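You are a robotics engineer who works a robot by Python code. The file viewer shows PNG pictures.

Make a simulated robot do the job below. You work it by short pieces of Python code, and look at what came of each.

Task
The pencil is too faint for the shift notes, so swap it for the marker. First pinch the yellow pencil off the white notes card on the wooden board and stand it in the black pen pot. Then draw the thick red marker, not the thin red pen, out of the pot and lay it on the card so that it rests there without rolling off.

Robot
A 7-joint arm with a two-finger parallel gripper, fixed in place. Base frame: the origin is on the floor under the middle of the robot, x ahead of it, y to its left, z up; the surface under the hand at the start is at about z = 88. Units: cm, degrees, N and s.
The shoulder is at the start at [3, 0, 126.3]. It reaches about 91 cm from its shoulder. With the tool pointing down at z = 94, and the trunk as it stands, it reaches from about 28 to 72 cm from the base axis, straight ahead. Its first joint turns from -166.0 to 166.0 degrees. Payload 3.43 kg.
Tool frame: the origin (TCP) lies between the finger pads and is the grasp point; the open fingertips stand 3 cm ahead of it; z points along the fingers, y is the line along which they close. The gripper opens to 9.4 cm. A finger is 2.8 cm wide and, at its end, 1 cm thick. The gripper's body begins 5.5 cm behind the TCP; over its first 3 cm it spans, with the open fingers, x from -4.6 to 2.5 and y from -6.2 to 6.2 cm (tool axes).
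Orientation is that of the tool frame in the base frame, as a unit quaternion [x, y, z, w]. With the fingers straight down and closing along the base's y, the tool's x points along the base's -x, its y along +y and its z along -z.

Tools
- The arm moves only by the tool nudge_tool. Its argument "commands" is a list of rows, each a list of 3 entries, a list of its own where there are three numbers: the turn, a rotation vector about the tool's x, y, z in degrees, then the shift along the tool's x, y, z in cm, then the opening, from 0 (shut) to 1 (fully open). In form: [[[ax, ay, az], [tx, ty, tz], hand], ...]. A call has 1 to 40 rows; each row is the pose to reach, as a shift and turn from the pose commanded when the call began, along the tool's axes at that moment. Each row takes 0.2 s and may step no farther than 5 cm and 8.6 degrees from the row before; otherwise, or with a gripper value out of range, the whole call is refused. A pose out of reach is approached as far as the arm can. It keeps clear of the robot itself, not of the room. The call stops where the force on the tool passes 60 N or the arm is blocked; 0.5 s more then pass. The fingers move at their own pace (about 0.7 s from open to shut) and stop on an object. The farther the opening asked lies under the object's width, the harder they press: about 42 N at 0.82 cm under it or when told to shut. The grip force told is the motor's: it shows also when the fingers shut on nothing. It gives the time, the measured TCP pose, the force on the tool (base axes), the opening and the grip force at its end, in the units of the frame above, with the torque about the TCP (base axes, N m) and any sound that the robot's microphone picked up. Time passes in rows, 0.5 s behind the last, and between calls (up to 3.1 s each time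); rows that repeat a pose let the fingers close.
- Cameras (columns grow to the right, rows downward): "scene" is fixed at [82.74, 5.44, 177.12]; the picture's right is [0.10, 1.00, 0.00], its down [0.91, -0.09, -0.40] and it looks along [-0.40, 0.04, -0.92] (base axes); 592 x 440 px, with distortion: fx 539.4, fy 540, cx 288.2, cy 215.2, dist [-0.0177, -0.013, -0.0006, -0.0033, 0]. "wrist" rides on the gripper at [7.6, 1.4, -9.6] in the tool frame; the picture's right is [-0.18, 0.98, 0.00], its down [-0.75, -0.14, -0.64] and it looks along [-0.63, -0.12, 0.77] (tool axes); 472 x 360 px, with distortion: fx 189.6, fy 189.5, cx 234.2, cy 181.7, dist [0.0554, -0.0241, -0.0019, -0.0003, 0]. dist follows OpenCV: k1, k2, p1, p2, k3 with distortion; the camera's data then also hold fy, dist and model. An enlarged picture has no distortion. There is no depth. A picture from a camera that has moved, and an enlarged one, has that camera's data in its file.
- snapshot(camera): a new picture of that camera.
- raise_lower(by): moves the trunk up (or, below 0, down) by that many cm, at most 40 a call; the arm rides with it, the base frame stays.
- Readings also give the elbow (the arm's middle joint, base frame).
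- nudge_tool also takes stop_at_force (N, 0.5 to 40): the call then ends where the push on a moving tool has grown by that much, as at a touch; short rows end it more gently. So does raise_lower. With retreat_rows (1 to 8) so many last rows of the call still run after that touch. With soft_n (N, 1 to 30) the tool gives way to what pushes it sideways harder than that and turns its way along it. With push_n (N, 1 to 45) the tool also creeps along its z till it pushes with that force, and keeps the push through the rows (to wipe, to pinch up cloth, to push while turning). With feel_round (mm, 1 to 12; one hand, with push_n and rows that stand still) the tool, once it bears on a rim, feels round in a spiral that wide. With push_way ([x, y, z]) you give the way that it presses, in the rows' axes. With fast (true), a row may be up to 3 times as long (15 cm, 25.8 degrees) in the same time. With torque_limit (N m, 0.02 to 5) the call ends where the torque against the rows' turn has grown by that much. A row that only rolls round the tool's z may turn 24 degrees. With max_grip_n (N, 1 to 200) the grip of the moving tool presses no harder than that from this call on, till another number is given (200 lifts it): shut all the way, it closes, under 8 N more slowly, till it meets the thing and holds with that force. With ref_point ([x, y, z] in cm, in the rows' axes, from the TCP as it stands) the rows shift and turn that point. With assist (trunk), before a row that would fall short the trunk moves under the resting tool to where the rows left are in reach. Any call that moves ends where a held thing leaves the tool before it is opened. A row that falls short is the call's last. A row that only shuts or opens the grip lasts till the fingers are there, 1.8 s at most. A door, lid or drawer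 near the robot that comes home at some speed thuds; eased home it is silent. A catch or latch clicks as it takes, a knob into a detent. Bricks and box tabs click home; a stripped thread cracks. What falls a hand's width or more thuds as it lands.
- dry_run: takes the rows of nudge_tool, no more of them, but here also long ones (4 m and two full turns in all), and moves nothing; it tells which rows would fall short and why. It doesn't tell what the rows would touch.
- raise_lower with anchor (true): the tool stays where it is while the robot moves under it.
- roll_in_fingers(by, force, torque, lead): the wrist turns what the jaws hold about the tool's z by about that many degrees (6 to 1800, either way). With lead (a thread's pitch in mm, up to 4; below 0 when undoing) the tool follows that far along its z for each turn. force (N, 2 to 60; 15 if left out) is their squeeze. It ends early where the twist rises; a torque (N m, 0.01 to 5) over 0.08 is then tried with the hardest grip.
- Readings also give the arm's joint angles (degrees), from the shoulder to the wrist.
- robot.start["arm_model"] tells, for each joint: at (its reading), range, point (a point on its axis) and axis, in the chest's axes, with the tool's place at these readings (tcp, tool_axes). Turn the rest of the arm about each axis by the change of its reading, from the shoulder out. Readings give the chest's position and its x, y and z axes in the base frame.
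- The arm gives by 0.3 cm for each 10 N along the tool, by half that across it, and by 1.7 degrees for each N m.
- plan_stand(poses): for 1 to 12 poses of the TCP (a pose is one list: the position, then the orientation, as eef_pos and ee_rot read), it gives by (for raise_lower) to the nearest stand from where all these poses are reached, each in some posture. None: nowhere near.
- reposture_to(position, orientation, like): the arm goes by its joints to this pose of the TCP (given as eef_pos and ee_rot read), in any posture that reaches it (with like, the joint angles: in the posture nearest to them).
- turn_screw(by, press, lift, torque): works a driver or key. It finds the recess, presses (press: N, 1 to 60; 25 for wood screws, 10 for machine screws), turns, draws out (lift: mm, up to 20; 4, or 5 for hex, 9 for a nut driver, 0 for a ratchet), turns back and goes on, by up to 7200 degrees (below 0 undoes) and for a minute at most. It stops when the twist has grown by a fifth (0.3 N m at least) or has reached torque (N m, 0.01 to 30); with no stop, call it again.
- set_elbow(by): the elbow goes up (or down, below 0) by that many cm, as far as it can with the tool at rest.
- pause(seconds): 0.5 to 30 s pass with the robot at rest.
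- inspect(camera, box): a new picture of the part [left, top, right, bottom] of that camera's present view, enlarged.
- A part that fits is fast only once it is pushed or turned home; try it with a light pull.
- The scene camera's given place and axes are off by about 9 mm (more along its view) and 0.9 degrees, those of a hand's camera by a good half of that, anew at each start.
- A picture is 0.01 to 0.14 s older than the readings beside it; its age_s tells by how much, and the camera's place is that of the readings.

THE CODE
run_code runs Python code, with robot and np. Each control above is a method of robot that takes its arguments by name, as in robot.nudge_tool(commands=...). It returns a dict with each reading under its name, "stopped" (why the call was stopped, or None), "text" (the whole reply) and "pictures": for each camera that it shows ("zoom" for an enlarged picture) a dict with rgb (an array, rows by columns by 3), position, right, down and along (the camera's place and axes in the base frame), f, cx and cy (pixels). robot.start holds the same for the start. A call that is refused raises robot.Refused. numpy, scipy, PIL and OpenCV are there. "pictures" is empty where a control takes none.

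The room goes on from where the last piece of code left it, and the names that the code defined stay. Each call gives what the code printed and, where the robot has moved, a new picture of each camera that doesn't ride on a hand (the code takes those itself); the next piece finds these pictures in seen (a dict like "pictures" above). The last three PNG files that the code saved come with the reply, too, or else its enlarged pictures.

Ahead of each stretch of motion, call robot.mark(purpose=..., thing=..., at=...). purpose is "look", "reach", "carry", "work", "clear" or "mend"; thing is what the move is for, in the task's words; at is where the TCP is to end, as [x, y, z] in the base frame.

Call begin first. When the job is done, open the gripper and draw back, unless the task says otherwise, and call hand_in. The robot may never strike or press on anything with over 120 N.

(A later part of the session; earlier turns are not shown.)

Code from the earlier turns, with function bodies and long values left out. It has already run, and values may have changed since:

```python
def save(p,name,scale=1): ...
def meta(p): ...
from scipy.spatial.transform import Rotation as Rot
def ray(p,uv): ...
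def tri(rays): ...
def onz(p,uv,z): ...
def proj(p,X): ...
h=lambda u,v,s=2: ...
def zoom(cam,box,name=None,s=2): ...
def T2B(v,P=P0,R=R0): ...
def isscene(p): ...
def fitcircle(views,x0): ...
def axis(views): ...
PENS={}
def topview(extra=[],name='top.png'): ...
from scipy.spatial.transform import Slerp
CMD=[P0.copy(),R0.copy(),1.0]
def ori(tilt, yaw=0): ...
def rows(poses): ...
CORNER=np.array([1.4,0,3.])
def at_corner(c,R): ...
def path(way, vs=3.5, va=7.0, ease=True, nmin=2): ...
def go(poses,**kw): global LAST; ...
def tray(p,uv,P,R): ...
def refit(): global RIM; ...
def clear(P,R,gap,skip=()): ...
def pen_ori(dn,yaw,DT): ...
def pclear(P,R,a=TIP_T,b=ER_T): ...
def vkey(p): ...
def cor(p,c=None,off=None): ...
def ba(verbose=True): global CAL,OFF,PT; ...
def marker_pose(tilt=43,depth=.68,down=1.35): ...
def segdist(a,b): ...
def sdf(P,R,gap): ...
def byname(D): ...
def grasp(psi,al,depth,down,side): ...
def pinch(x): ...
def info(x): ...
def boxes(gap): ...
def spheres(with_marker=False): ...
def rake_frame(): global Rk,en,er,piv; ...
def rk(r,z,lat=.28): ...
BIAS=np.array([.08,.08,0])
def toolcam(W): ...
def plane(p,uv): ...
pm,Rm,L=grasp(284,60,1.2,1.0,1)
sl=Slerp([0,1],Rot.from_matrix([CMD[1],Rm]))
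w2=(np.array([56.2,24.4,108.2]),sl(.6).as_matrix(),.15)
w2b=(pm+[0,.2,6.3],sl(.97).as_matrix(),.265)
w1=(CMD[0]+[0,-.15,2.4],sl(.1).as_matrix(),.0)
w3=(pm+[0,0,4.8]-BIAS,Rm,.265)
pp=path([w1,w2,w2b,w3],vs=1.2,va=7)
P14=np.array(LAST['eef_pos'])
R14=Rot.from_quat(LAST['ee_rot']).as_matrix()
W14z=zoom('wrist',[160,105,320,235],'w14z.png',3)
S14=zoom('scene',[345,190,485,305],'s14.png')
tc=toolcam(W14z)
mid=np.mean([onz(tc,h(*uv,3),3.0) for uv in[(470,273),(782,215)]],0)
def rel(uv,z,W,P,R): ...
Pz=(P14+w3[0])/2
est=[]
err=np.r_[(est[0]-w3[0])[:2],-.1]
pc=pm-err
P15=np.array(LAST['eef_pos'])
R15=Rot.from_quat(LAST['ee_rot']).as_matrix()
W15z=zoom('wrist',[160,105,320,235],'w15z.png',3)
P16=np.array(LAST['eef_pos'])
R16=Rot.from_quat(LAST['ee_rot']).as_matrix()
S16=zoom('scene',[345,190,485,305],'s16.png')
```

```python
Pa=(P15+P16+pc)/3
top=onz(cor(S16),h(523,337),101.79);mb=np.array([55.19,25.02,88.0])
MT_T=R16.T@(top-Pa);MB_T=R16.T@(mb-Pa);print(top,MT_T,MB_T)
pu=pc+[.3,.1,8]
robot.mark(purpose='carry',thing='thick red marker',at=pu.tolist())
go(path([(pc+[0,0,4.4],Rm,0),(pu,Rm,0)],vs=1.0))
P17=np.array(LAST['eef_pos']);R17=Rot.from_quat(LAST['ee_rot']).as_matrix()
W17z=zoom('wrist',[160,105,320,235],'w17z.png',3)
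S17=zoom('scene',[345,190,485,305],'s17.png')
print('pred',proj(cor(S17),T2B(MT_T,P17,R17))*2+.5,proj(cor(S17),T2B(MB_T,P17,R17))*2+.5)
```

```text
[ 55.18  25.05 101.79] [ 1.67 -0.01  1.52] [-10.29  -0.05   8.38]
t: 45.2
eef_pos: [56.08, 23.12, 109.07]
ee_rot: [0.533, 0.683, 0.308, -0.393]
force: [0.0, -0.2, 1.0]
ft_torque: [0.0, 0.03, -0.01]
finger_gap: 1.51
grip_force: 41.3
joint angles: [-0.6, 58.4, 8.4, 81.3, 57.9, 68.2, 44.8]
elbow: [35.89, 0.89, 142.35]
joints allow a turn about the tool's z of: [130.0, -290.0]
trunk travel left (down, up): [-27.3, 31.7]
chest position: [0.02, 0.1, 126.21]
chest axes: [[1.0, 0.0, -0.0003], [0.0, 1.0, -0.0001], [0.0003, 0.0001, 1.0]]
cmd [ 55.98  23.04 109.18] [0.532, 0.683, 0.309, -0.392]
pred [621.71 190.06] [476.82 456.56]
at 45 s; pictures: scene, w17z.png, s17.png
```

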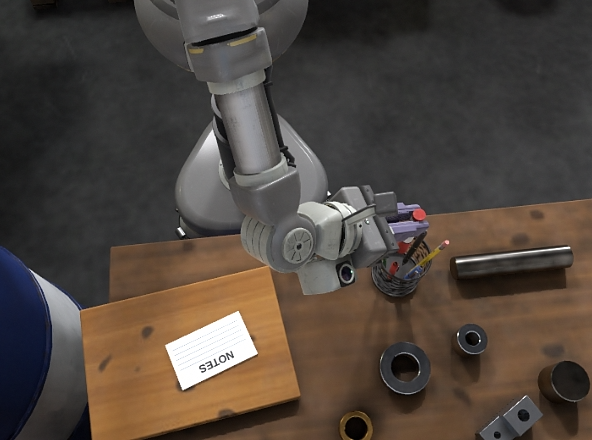

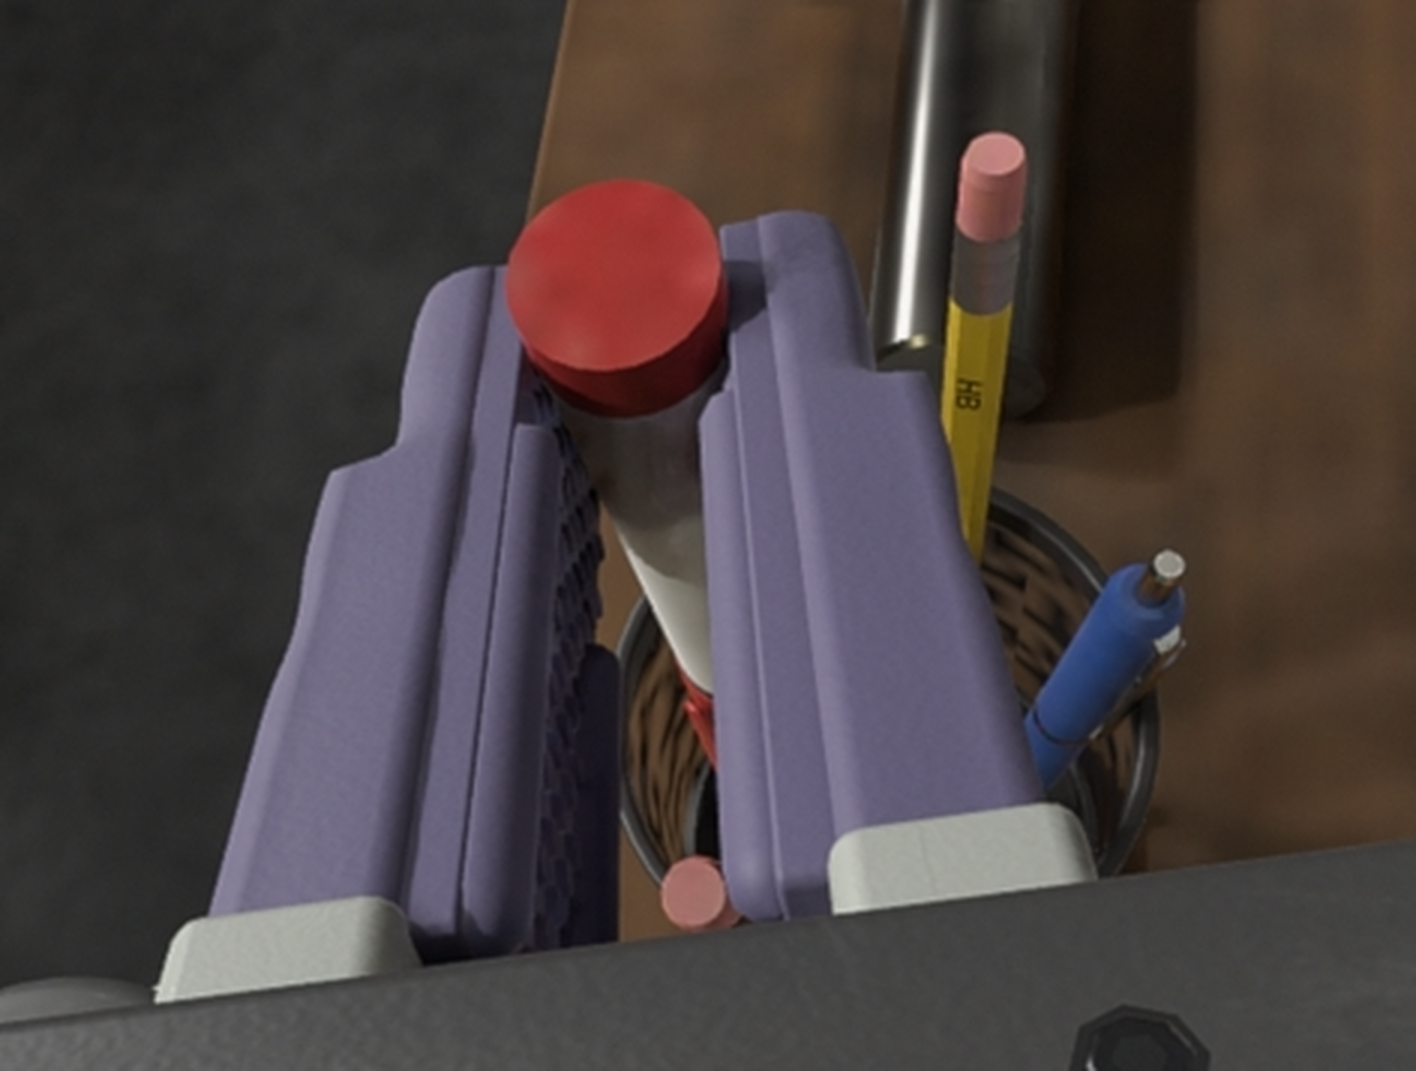

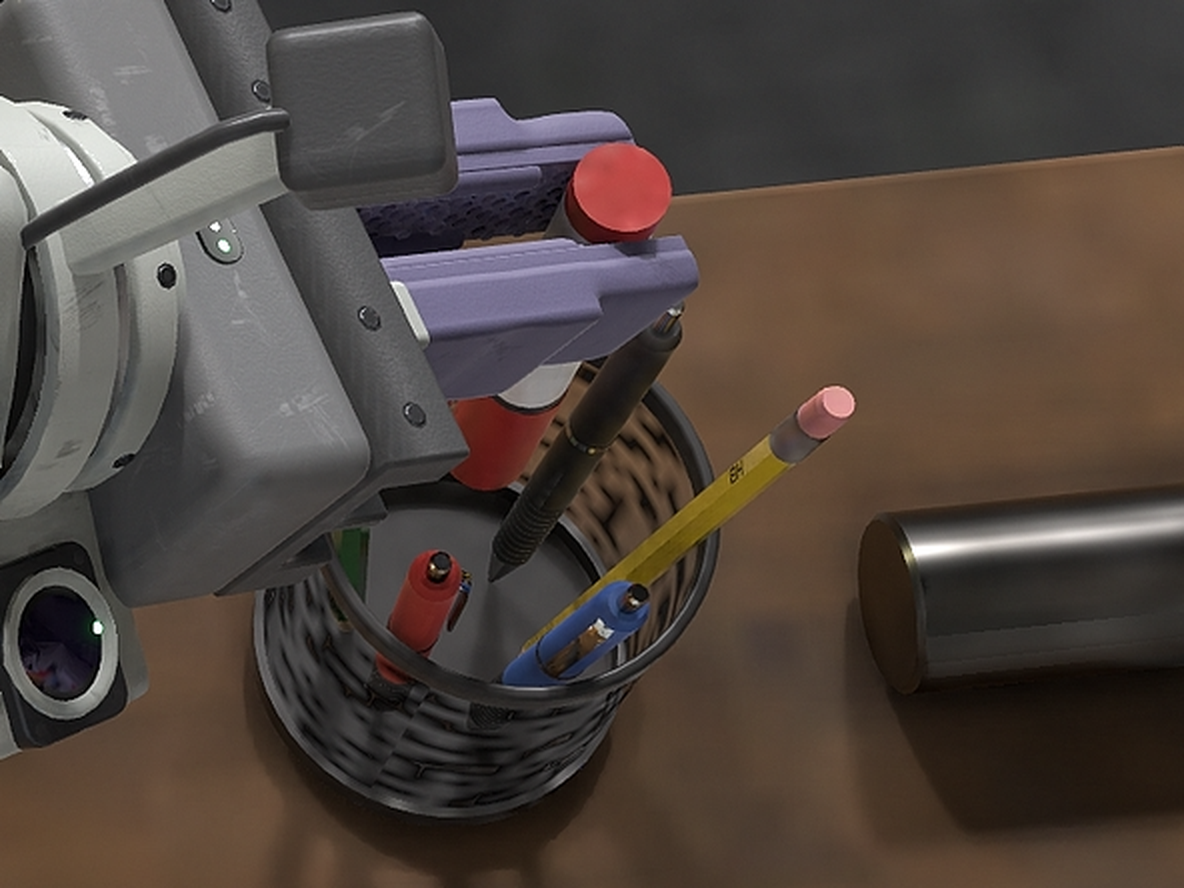

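```python
cc=np.mean([PT[k] for k in 'ABCD'],0);la=(PT['C']+PT['D']-PT['A']-PT['B']);la[2]=0;la/=np.linalg.norm(la);lb=np.array([-la[1],la[0],0]);print(cc,la,lb)
DM=(MB_T-MT_T)/np.linalg.norm(MB_T-MT_T);MC_T=MT_T+DM*6.8
dl=la+[0,0,-.022];dl/=np.linalg.norm(dl)
Rl=pen_ori(dl,np.degrees(np.arctan2(lb[1],lb[0])),DM)
pl=cc+.3*lb+[0,0,1.15]-Rl@MC_T
print('lay',pl,'corner',pl+Rl@CORNER,'top',pl+Rl@MT_T,'cap',pl+Rl@MB_T)
sl=Slerp([0,1],Rot.from_matrix([Rm,Rl]))
def bycap(c,f): R=sl(f).as_matrix();return (np.array(c,float)-R@MB_T,R,0)
ph=pl+[0,0,3]
pp=path([bycap([55.8,25.1,104],.0),bycap([56.1,24.1,107.6],.05),bycap([57.6,19,108.2],.2),bycap([63.5,1,102.5],.62),(ph,Rl,0)],vs=2.4,va=5.5)
t=robot.dry_run(commands=rows(pp+[(pl,Rl,0)]))['text'];print(len(pp),t)
SP,SN=spheres()
def mclear(P,R):
    Y=(SP[:,:3]-P)@R-MT_T;s=Y@DM;r=np.linalg.norm(Y-s[:,None]*DM,axis=1)
    return float((np.hypot(np.maximum(0,r-1.0),np.maximum(0,np.maximum(-s,s-13.8)))-SP[:,3]).min())
for p,r,g in pp: print(p,'cap',p+r@MB_T,round(mclear(p,r),2),round(sdf(p,r,1.5).min(),1))
assert t=='every row is in reach' and min(mclear(p,r) for p,r,g in pp)>.7
robot.mark(purpose='carry',thing='thick red marker',at=pl.tolist())
go(pp)
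P18=np.array(LAST['eef_pos']);R18=Rot.from_quat(LAST['ee_rot']).as_matrix()
W18z=zoom('wrist',[130,75,330,235],'w18z.png',3)
S18=zoom('scene',[140,295,290,405],'s18.png')
print('pred',proj(cor(S18),T2B(MT_T,P18,R18))*2+.5,proj(cor(S18),T2B(MB_T,P18,R18))*2+.5)
```

```text
[67.03 -6.27 90.47] [ 0.34 -0.94  0.  ] [0.94 0.34 0.  ]
lay [65.26 -0.47 93.9 ] corner [65.34 -0.66 90.6 ] top [65.    0.23 91.77] cap [ 69.69 -12.74  91.46]
24 every row is in reach
[ 56.03  23.04 110.01] cap [55.54 25.08 96.91] 0.9 3.3
[ 56.12  23.05 111.67] cap [55.63 25.09 98.57] 1.01 4.7
[ 56.23  23.06 114.05] cap [ 55.74  25.1  100.94] 1.19 6.8
[ 56.29  23.06 116.42] cap [ 55.79  25.1  103.32] 1.86 8.9
[ 56.3   23.06 119.15] cap [ 55.89  24.82 106.  ] 2.36 11.4
[ 56.31  23.02 120.88] cap [ 56.14  23.96 107.65] 2.74 12.9
[ 56.49  22.36 121.18] cap [ 56.66  22.17 107.91] 2.45 12.8
[ 56.81  21.21 121.31] cap [ 57.39  19.7  108.14] 2.61 12.7
[ 57.15  20.03 121.14] cap [ 58.11  17.32 108.18] 4.1 12.4
[ 57.58  18.6  120.34] cap [ 58.92  14.7  107.73] 6.22 11.8
[ 58.08  16.98 119.05] cap [ 59.79  11.92 106.9 ] 8.06 11.1
[ 58.62  15.24 117.41] cap [ 60.7    9.08 105.84] 9.28 10.4
[ 59.2   13.48 115.58] cap [ 61.62   6.3  104.69] 9.8 9.7
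[ 59.78  11.78 113.72] cap [ 62.53   3.67 103.57] 9.76 9.7
[ 60.36  10.2  111.97] cap [ 63.39   1.3  102.61] 10.22 10.5
[ 60.92   8.76 110.34] cap [ 64.21  -0.84 101.79] 11.22 11.8
[ 61.49   7.36 108.64] cap [ 65.02  -2.86 100.94] 12.62 11.2
[ 62.08   5.98 106.87] cap [ 65.81  -4.77 100.04] 14.32 9.4
[ 62.69   4.63 105.03] cap [66.6  -6.57 99.08] 16.18 8.3
[ 63.3    3.31 103.12] cap [67.38 -8.26 98.06] 17.4 8.0
[ 63.93   2.04 101.15] cap [68.15 -9.83 96.97] 18.82 8.0
[64.58  0.79 99.11] cap [ 68.91 -11.3   95.79] 20.43 8.1
[65.03 -0.05 97.65] cap [ 69.43 -12.27  94.92] 21.57 8.8
[65.26 -0.47 96.9 ] cap [ 69.69 -12.74  94.46] 22.12 9.1
t: 50.5
eef_pos: [65.31, -0.31, 96.82]
ee_rot: [0.556, 0.794, -0.14, 0.201]
force: [0.2, -0.2, 0.5]
ft_torque: [0.03, 0.01, 0.02]
finger_gap: 1.51
grip_force: 41.7
joint angles: [-27.0, 71.2, -33.1, 73.1, 4.9, 36.7, 81.9]
elbow: [35.5, 14.17, 135.22]
joints allow a turn about the tool's z of: [120.0, -290.0]
trunk travel left (down, up): [-27.3, 31.7]
chest position: [0.02, 0.11, 126.21]
chest axes: [[1.0, 0.0, -0.0003], [0.0, 1.0, -0.0001], [0.0003, 0.0001, 1.0]]
cmd [65.26 -0.47 96.9 ] [0.555, 0.794, -0.141, 0.202]
pred [870.68 261.27] [206.93 583.89]
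at 51 s; pictures: scene, w18z.png, s18.png
```

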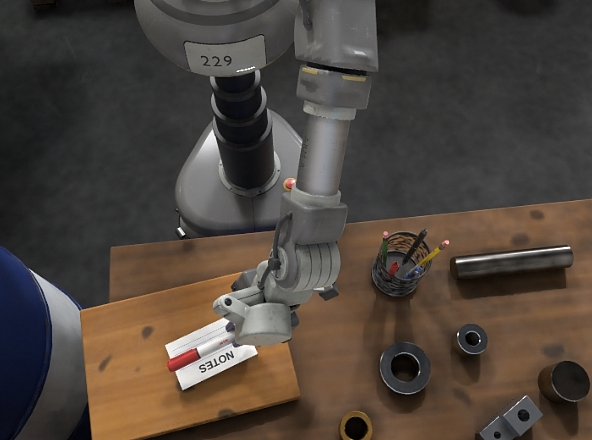

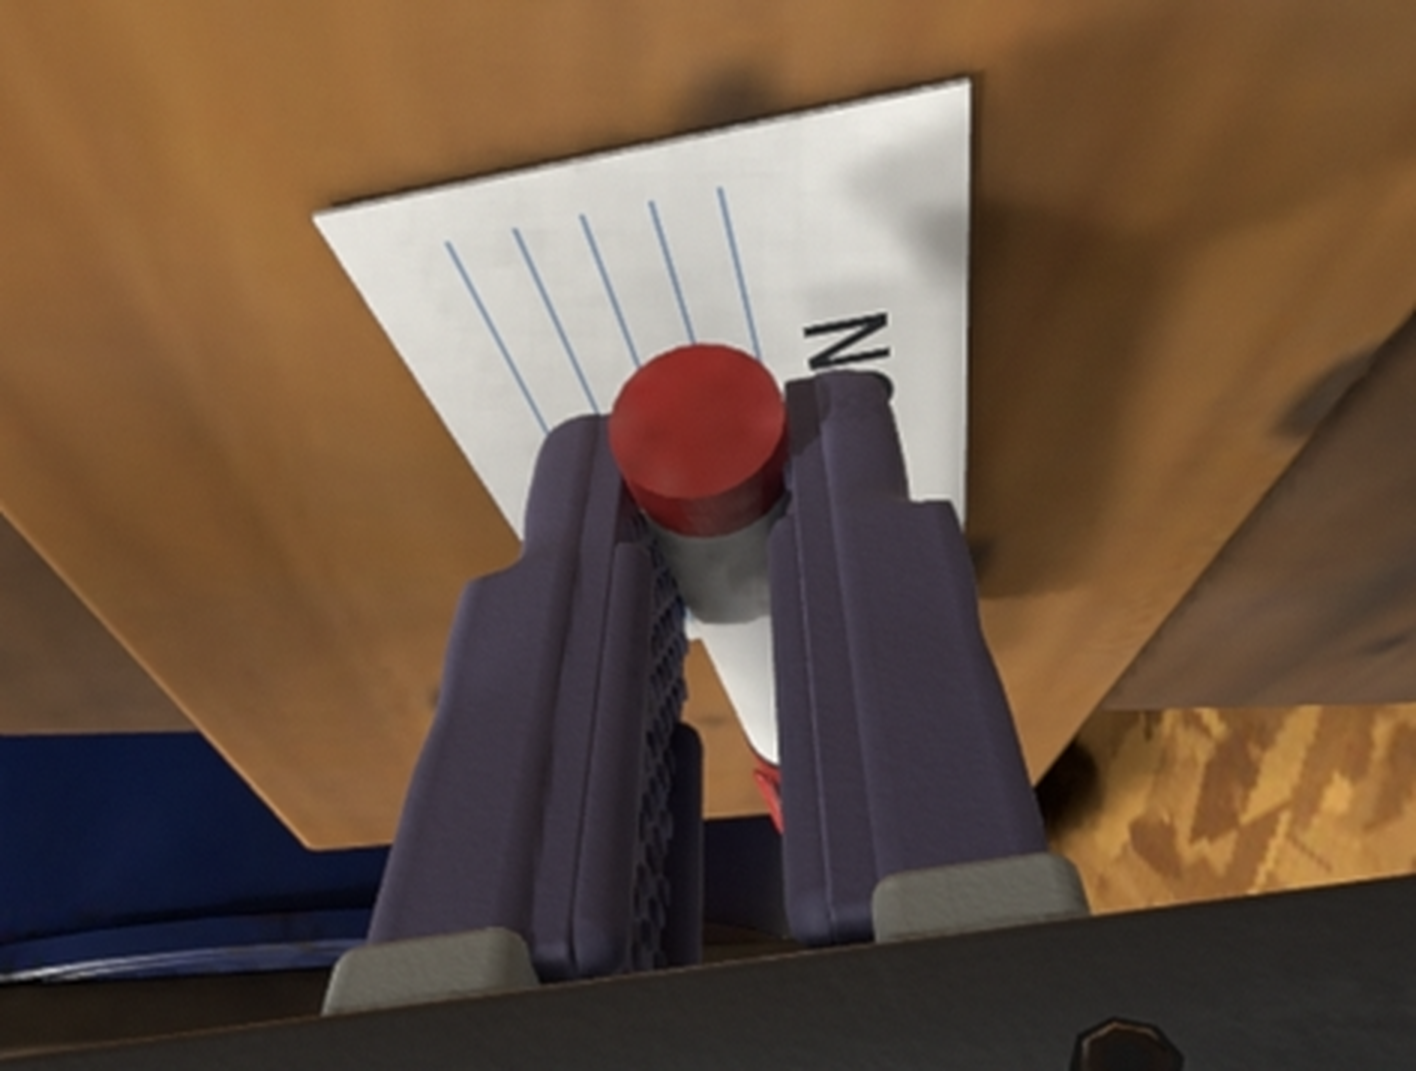

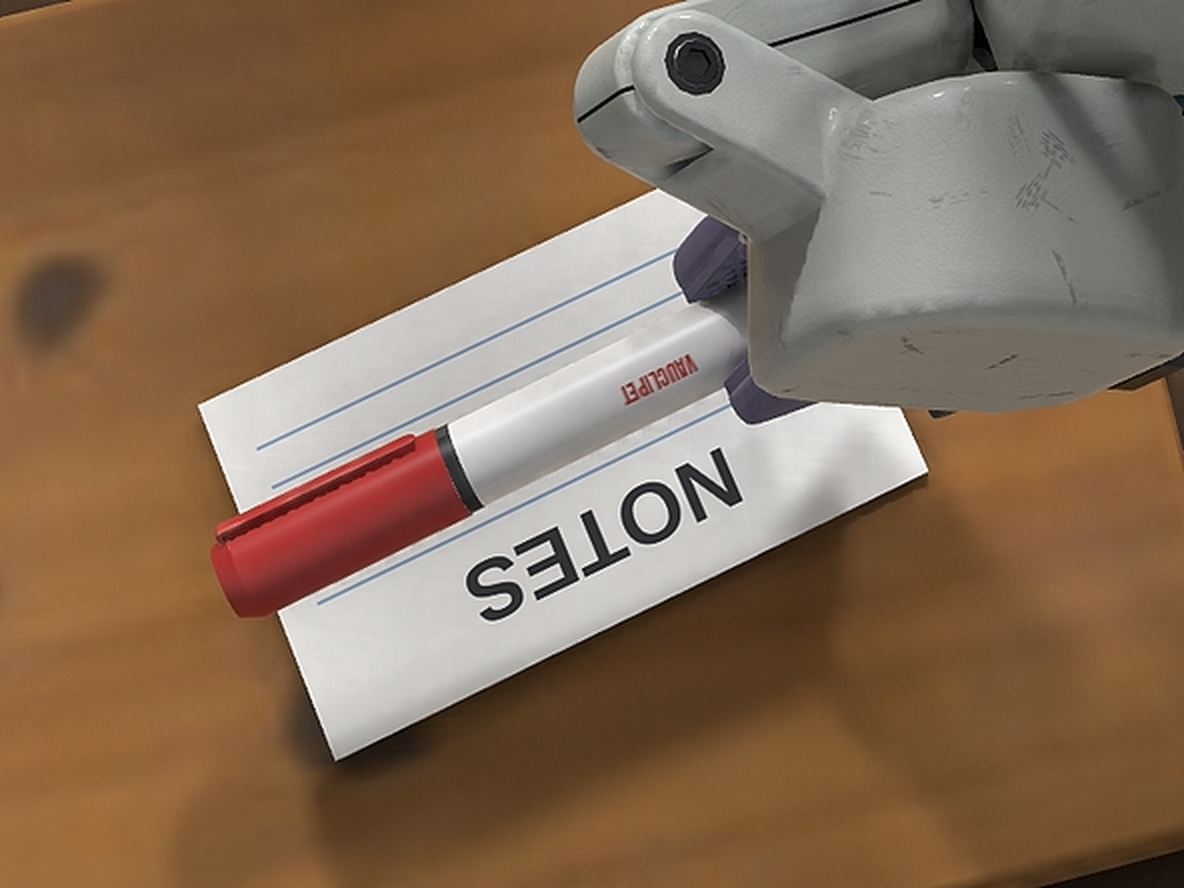

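```python
pl2=pl+.25*la+[0,0,-.08]
robot.mark(purpose='carry',thing='thick red marker',at=pl2.tolist())
go(path([(pl2,Rl,0)],vs=.45),stop_at_force=2.5)
P19=np.array(LAST['eef_pos']);R19=Rot.from_quat(LAST['ee_rot']).as_matrix()
print('corner',T2B(CORNER,P19,R19),'top',T2B(MT_T,P19,R19),'cap',T2B(MB_T,P19,R19))
W19z=zoom('wrist',[150,90,310,210],'w19z.png',3)
S19=zoom('scene',[140,295,290,405],'s19.png')
```

```text
t: 52.8
eef_pos: [65.32, -0.59, 93.79]
ee_rot: [0.556, 0.794, -0.141, 0.204]
force: [-0.3, 0.6, 1.0]
ft_torque: [-0.2, -0.04, -0.05]
finger_gap: 1.51
grip_force: 41.7
joint angles: [-26.7, 74.9, -33.0, 71.3, 5.3, 35.1, 83.3]
elbow: [36.12, 14.52, 132.99]
joints allow a turn about the tool's z of: [120.0, -290.0]
trunk travel left (down, up): [-27.3, 31.7]
chest position: [-0.0, 0.11, 126.22]
chest axes: [[1.0, 0.0, -0.0001], [0.0, 1.0, -0.0002], [0.0001, 0.0002, 1.0]]
cmd [65.35 -0.7  93.82] [0.555, 0.794, -0.141, 0.202]
corner [65.4  -0.79 90.49] top [65.06  0.1  91.65] cap [ 69.75 -12.86  91.38]
at 53 s; pictures: scene, w19z.png, s19.png
```

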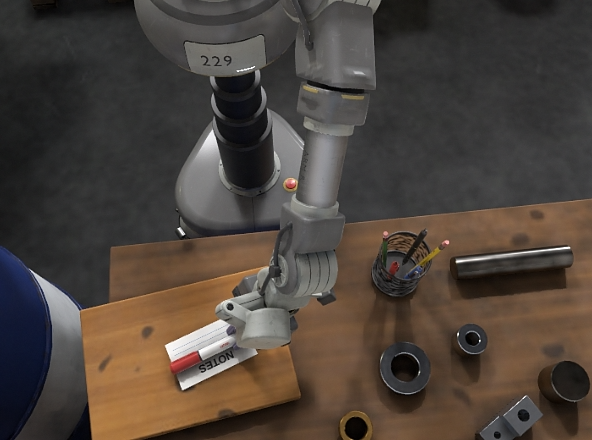

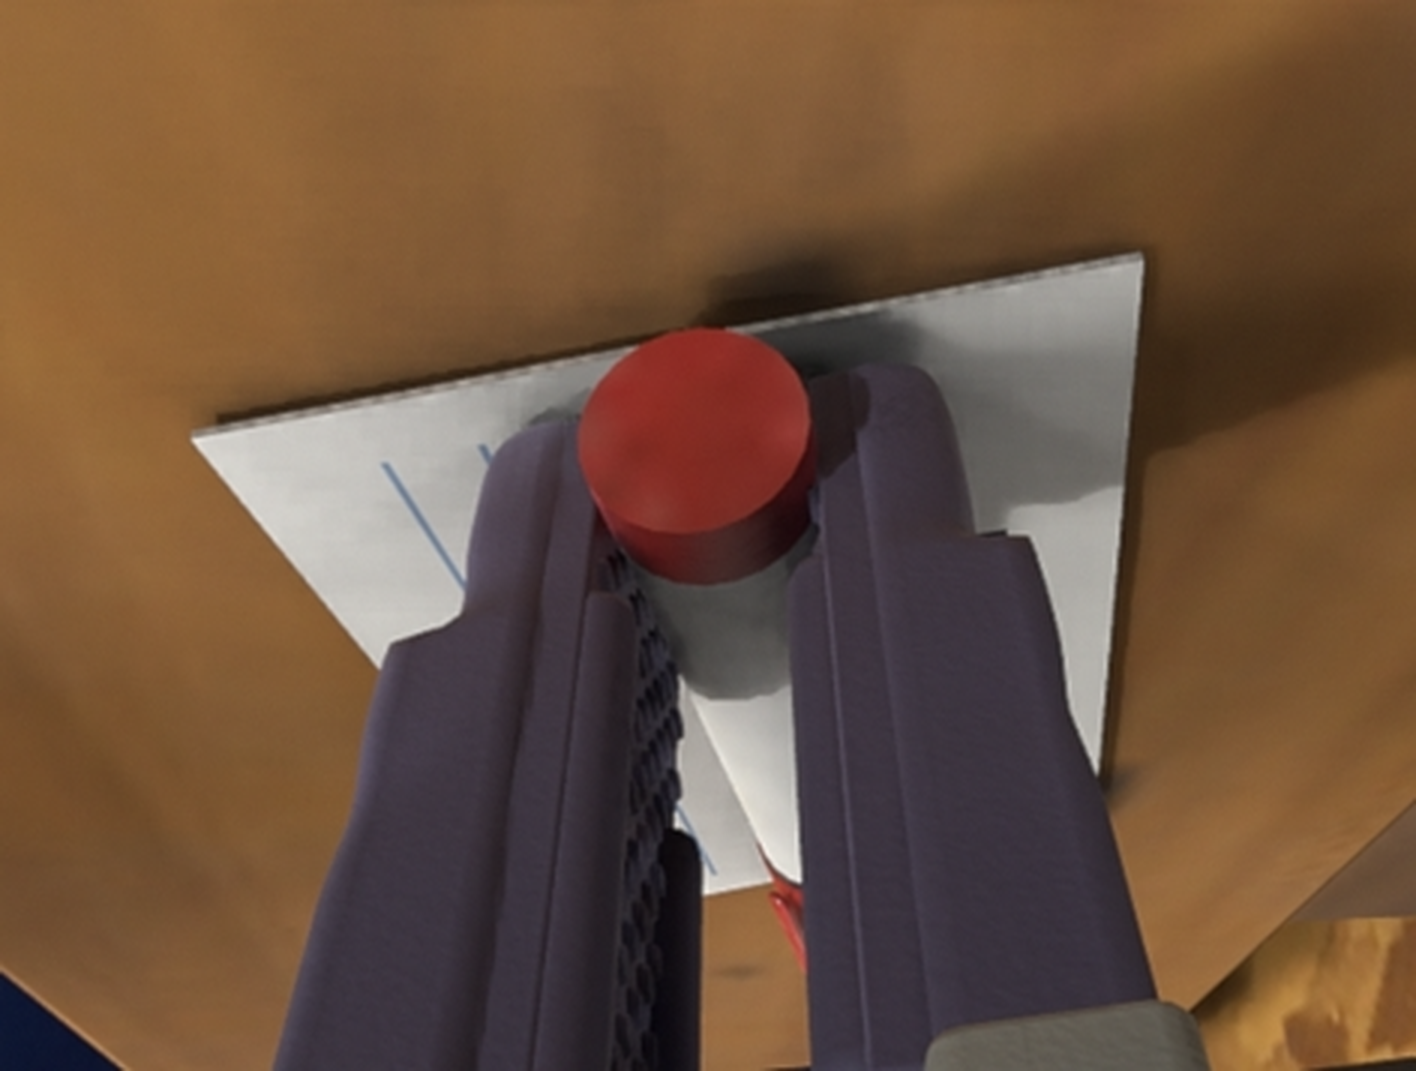

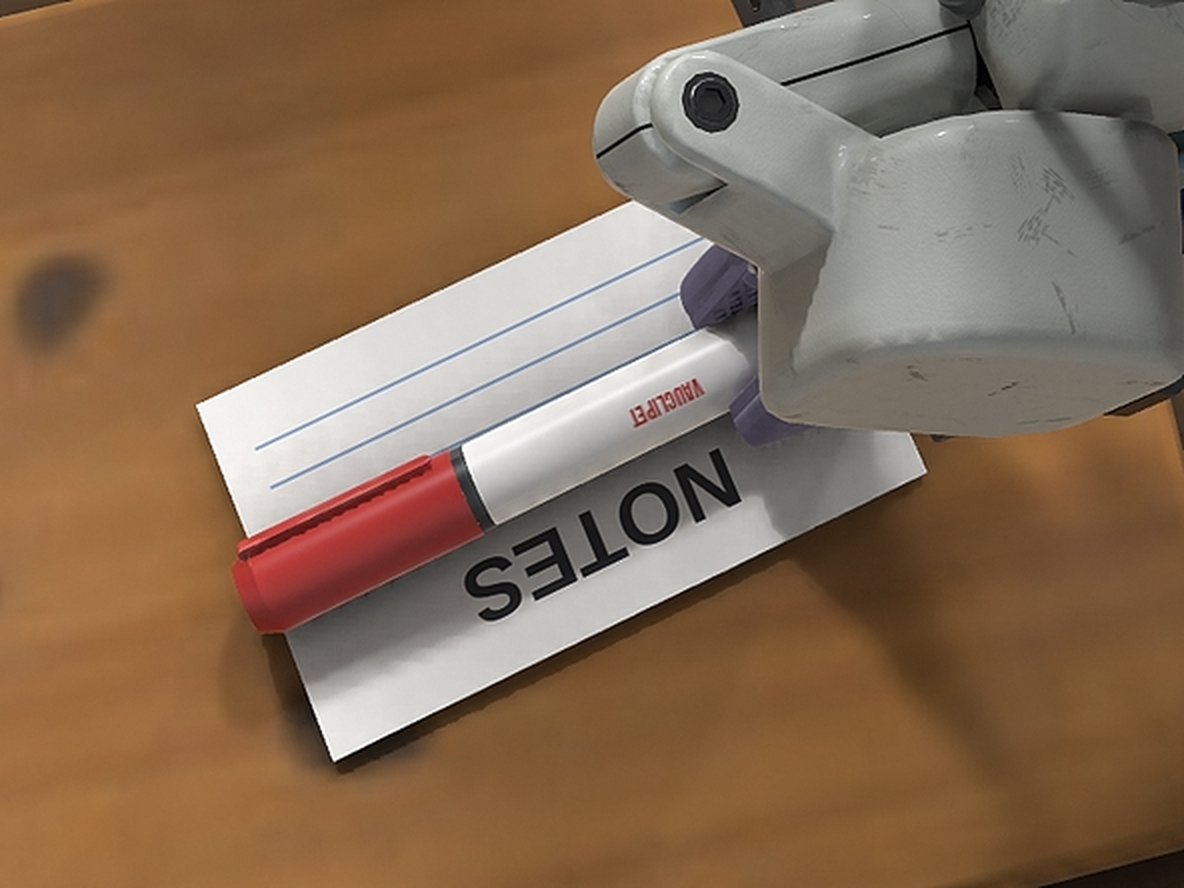

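```python
robot.mark(purpose='clear',thing='thick red marker',at=pl2.tolist())
go([(pl2,Rl,.23)])
W20z=zoom('wrist',[150,90,310,210],'w20z.png',2)
S20=zoom('scene',[140,295,290,405],'s20.png')
```

```text
t: 53.5
eef_pos: [65.35, -0.56, 93.78]
ee_rot: [0.556, 0.793, -0.142, 0.203]
force: [-1.0, 0.0, 1.2]
mean force: [-0.28, 0.03, 1.52]
ft_torque: [0.02, 0.0, -0.02]
finger_gap: 2.2
grip_force: 0.0
joint angles: [-26.7, 74.9, -33.0, 71.2, 5.3, 35.3, 83.3]
elbow: [36.12, 14.52, 132.99]
joints allow a turn about the tool's z of: [120.0, -290.0]
trunk travel left (down, up): [-27.3, 31.7]
chest position: [0.01, 0.11, 126.21]
chest axes: [[1.0, 0.0, -0.0002], [0.0, 1.0, -0.0001], [0.0002, 0.0001, 1.0]]
cmd [65.35 -0.7  93.82] [0.555, 0.794, -0.141, 0.202]
at 54 s; pictures: scene, w20z.png, s20.png
```

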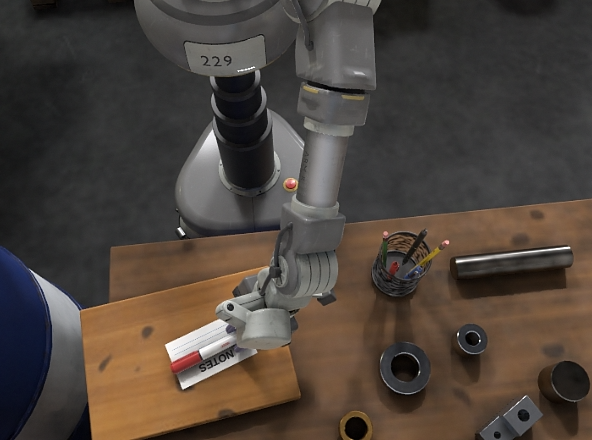

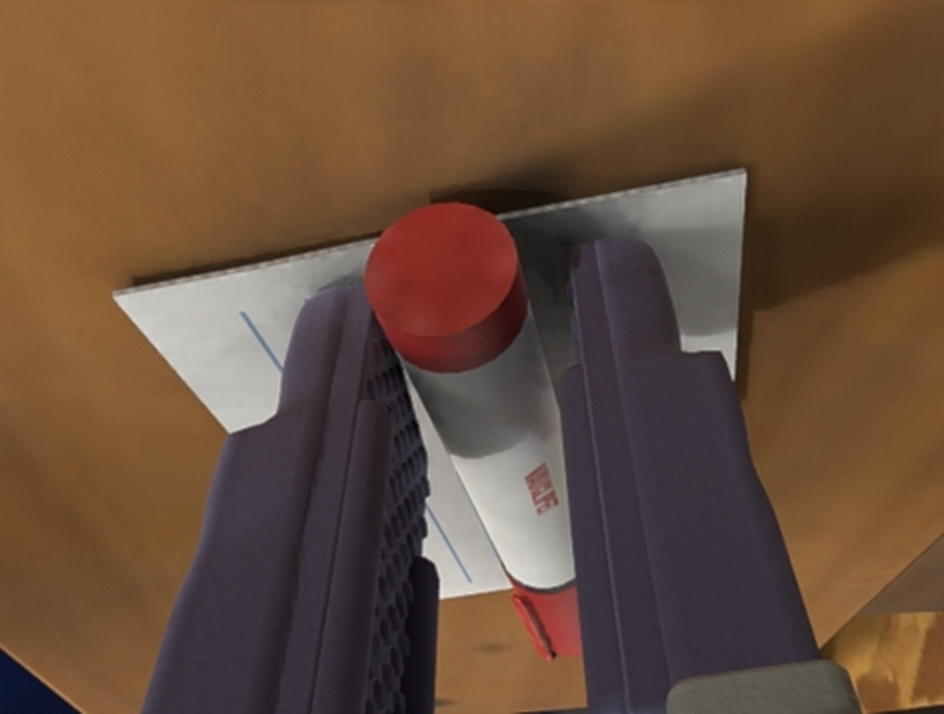

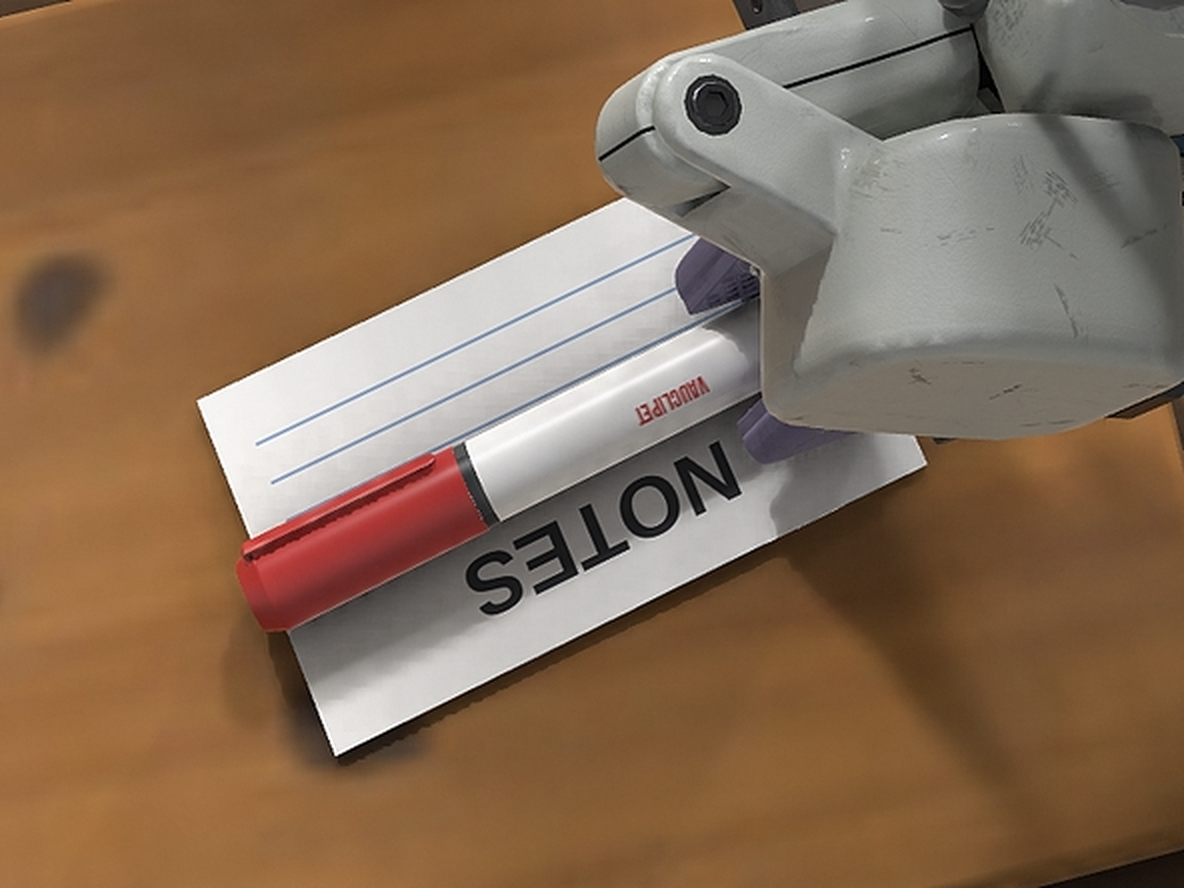

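```python
pe=pl2+[-3,3,13]
seq=[(pl2+[0,0,.25]-.05*lb,Rl,.23),(pl2+[0,0,.45]-.08*lb,Rl,.28),(pl2+[0,0,.8]-.08*lb,Rl,.35),(pl2+[0,0,1.5]-.08*lb,Rl,.43),(pl2+[-.2,.1,2.8],Rl,.52),(pl2+[-.6,.5,4.6],Rl,.62),
(pl2+[-1.2,1.1,6.8],Rl,.73),(pl2+[-1.8,1.8,9],Rl,.84),(pl2+[-2.4,2.4,11],Rl,.93),(pl2+[-2.8,2.8,12.4],Rl,1),(pe,Rl,1)]
print(min(sdf(p,r,g*9.4).min() for p,r,g in seq))
robot.mark(purpose='clear',thing='thick red marker',at=pe.tolist())
go(seq)
W21=robot.snapshot(camera='wrist')['pictures']['wrist'];save(W21,'w21.png',2)
S21=zoom('scene',[140,295,290,405],'s21.png')
S21p=zoom('scene',[362,215,462,305],'s21p.png')
```

```text
7.84329694536244
t: 56.2
eef_pos: [62.41, 2.29, 106.68]
ee_rot: [0.555, 0.795, -0.141, 0.201]
force: [-0.4, 0.1, 0.6]
ft_torque: [0.0, -0.02, 0.02]
finger_gap: 9.4
grip_force: 0.0
joint angles: [-34.0, 57.7, -36.5, 83.7, 3.0, 40.9, 81.0]
elbow: [30.92, 16.32, 143.39]
joints allow a turn about the tool's z of: [120.0, -290.0]
trunk travel left (down, up): [-27.3, 31.7]
chest position: [0.01, 0.1, 126.21]
chest axes: [[1.0, 0.0, -0.0003], [0.0, 1.0, -0.0001], [0.0003, 0.0001, 1.0]]
cmd [ 62.35   2.3  106.82] [0.555, 0.794, -0.141, 0.202]
at 56 s; pictures: scene, w21.png, s21.png, s21p.png
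```

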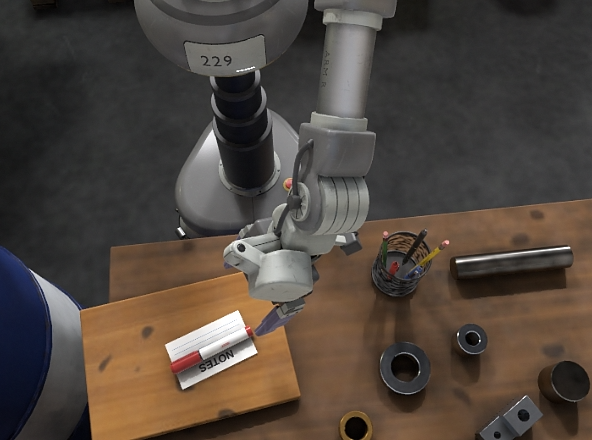

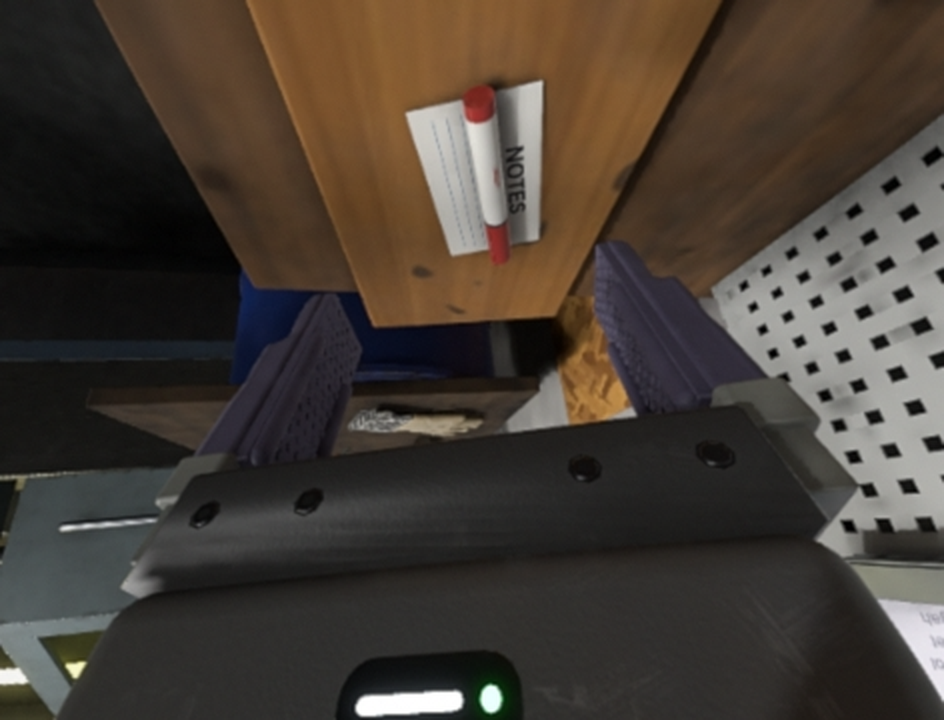

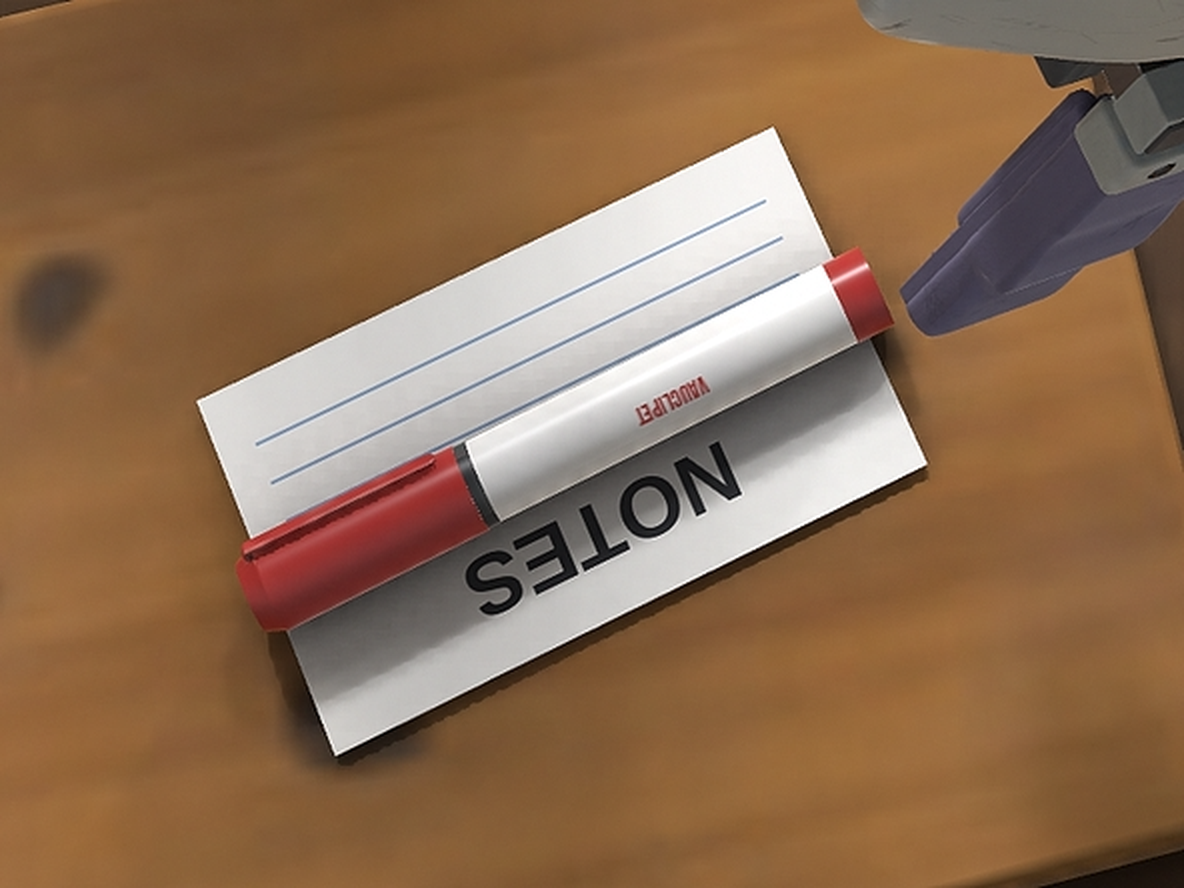

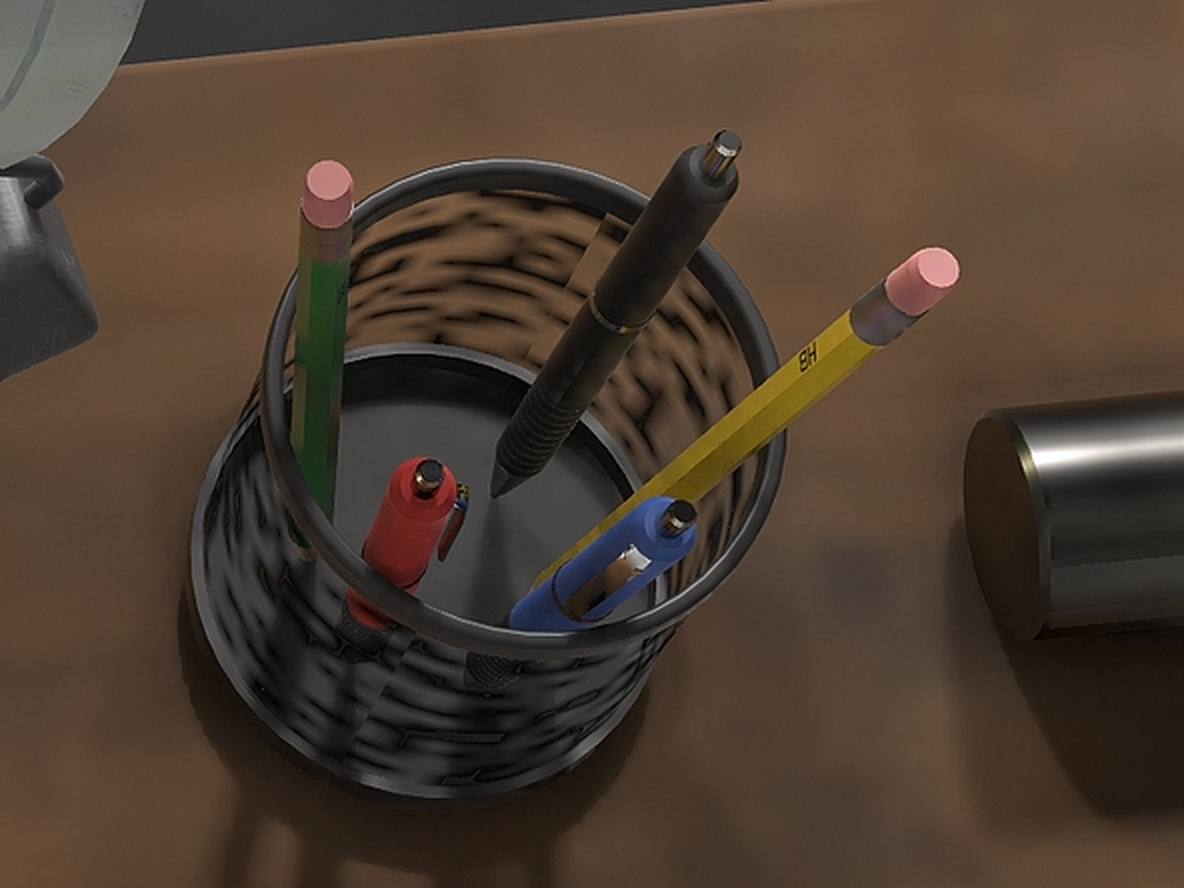

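Request:
hand_in()

```text
Handed in.
```

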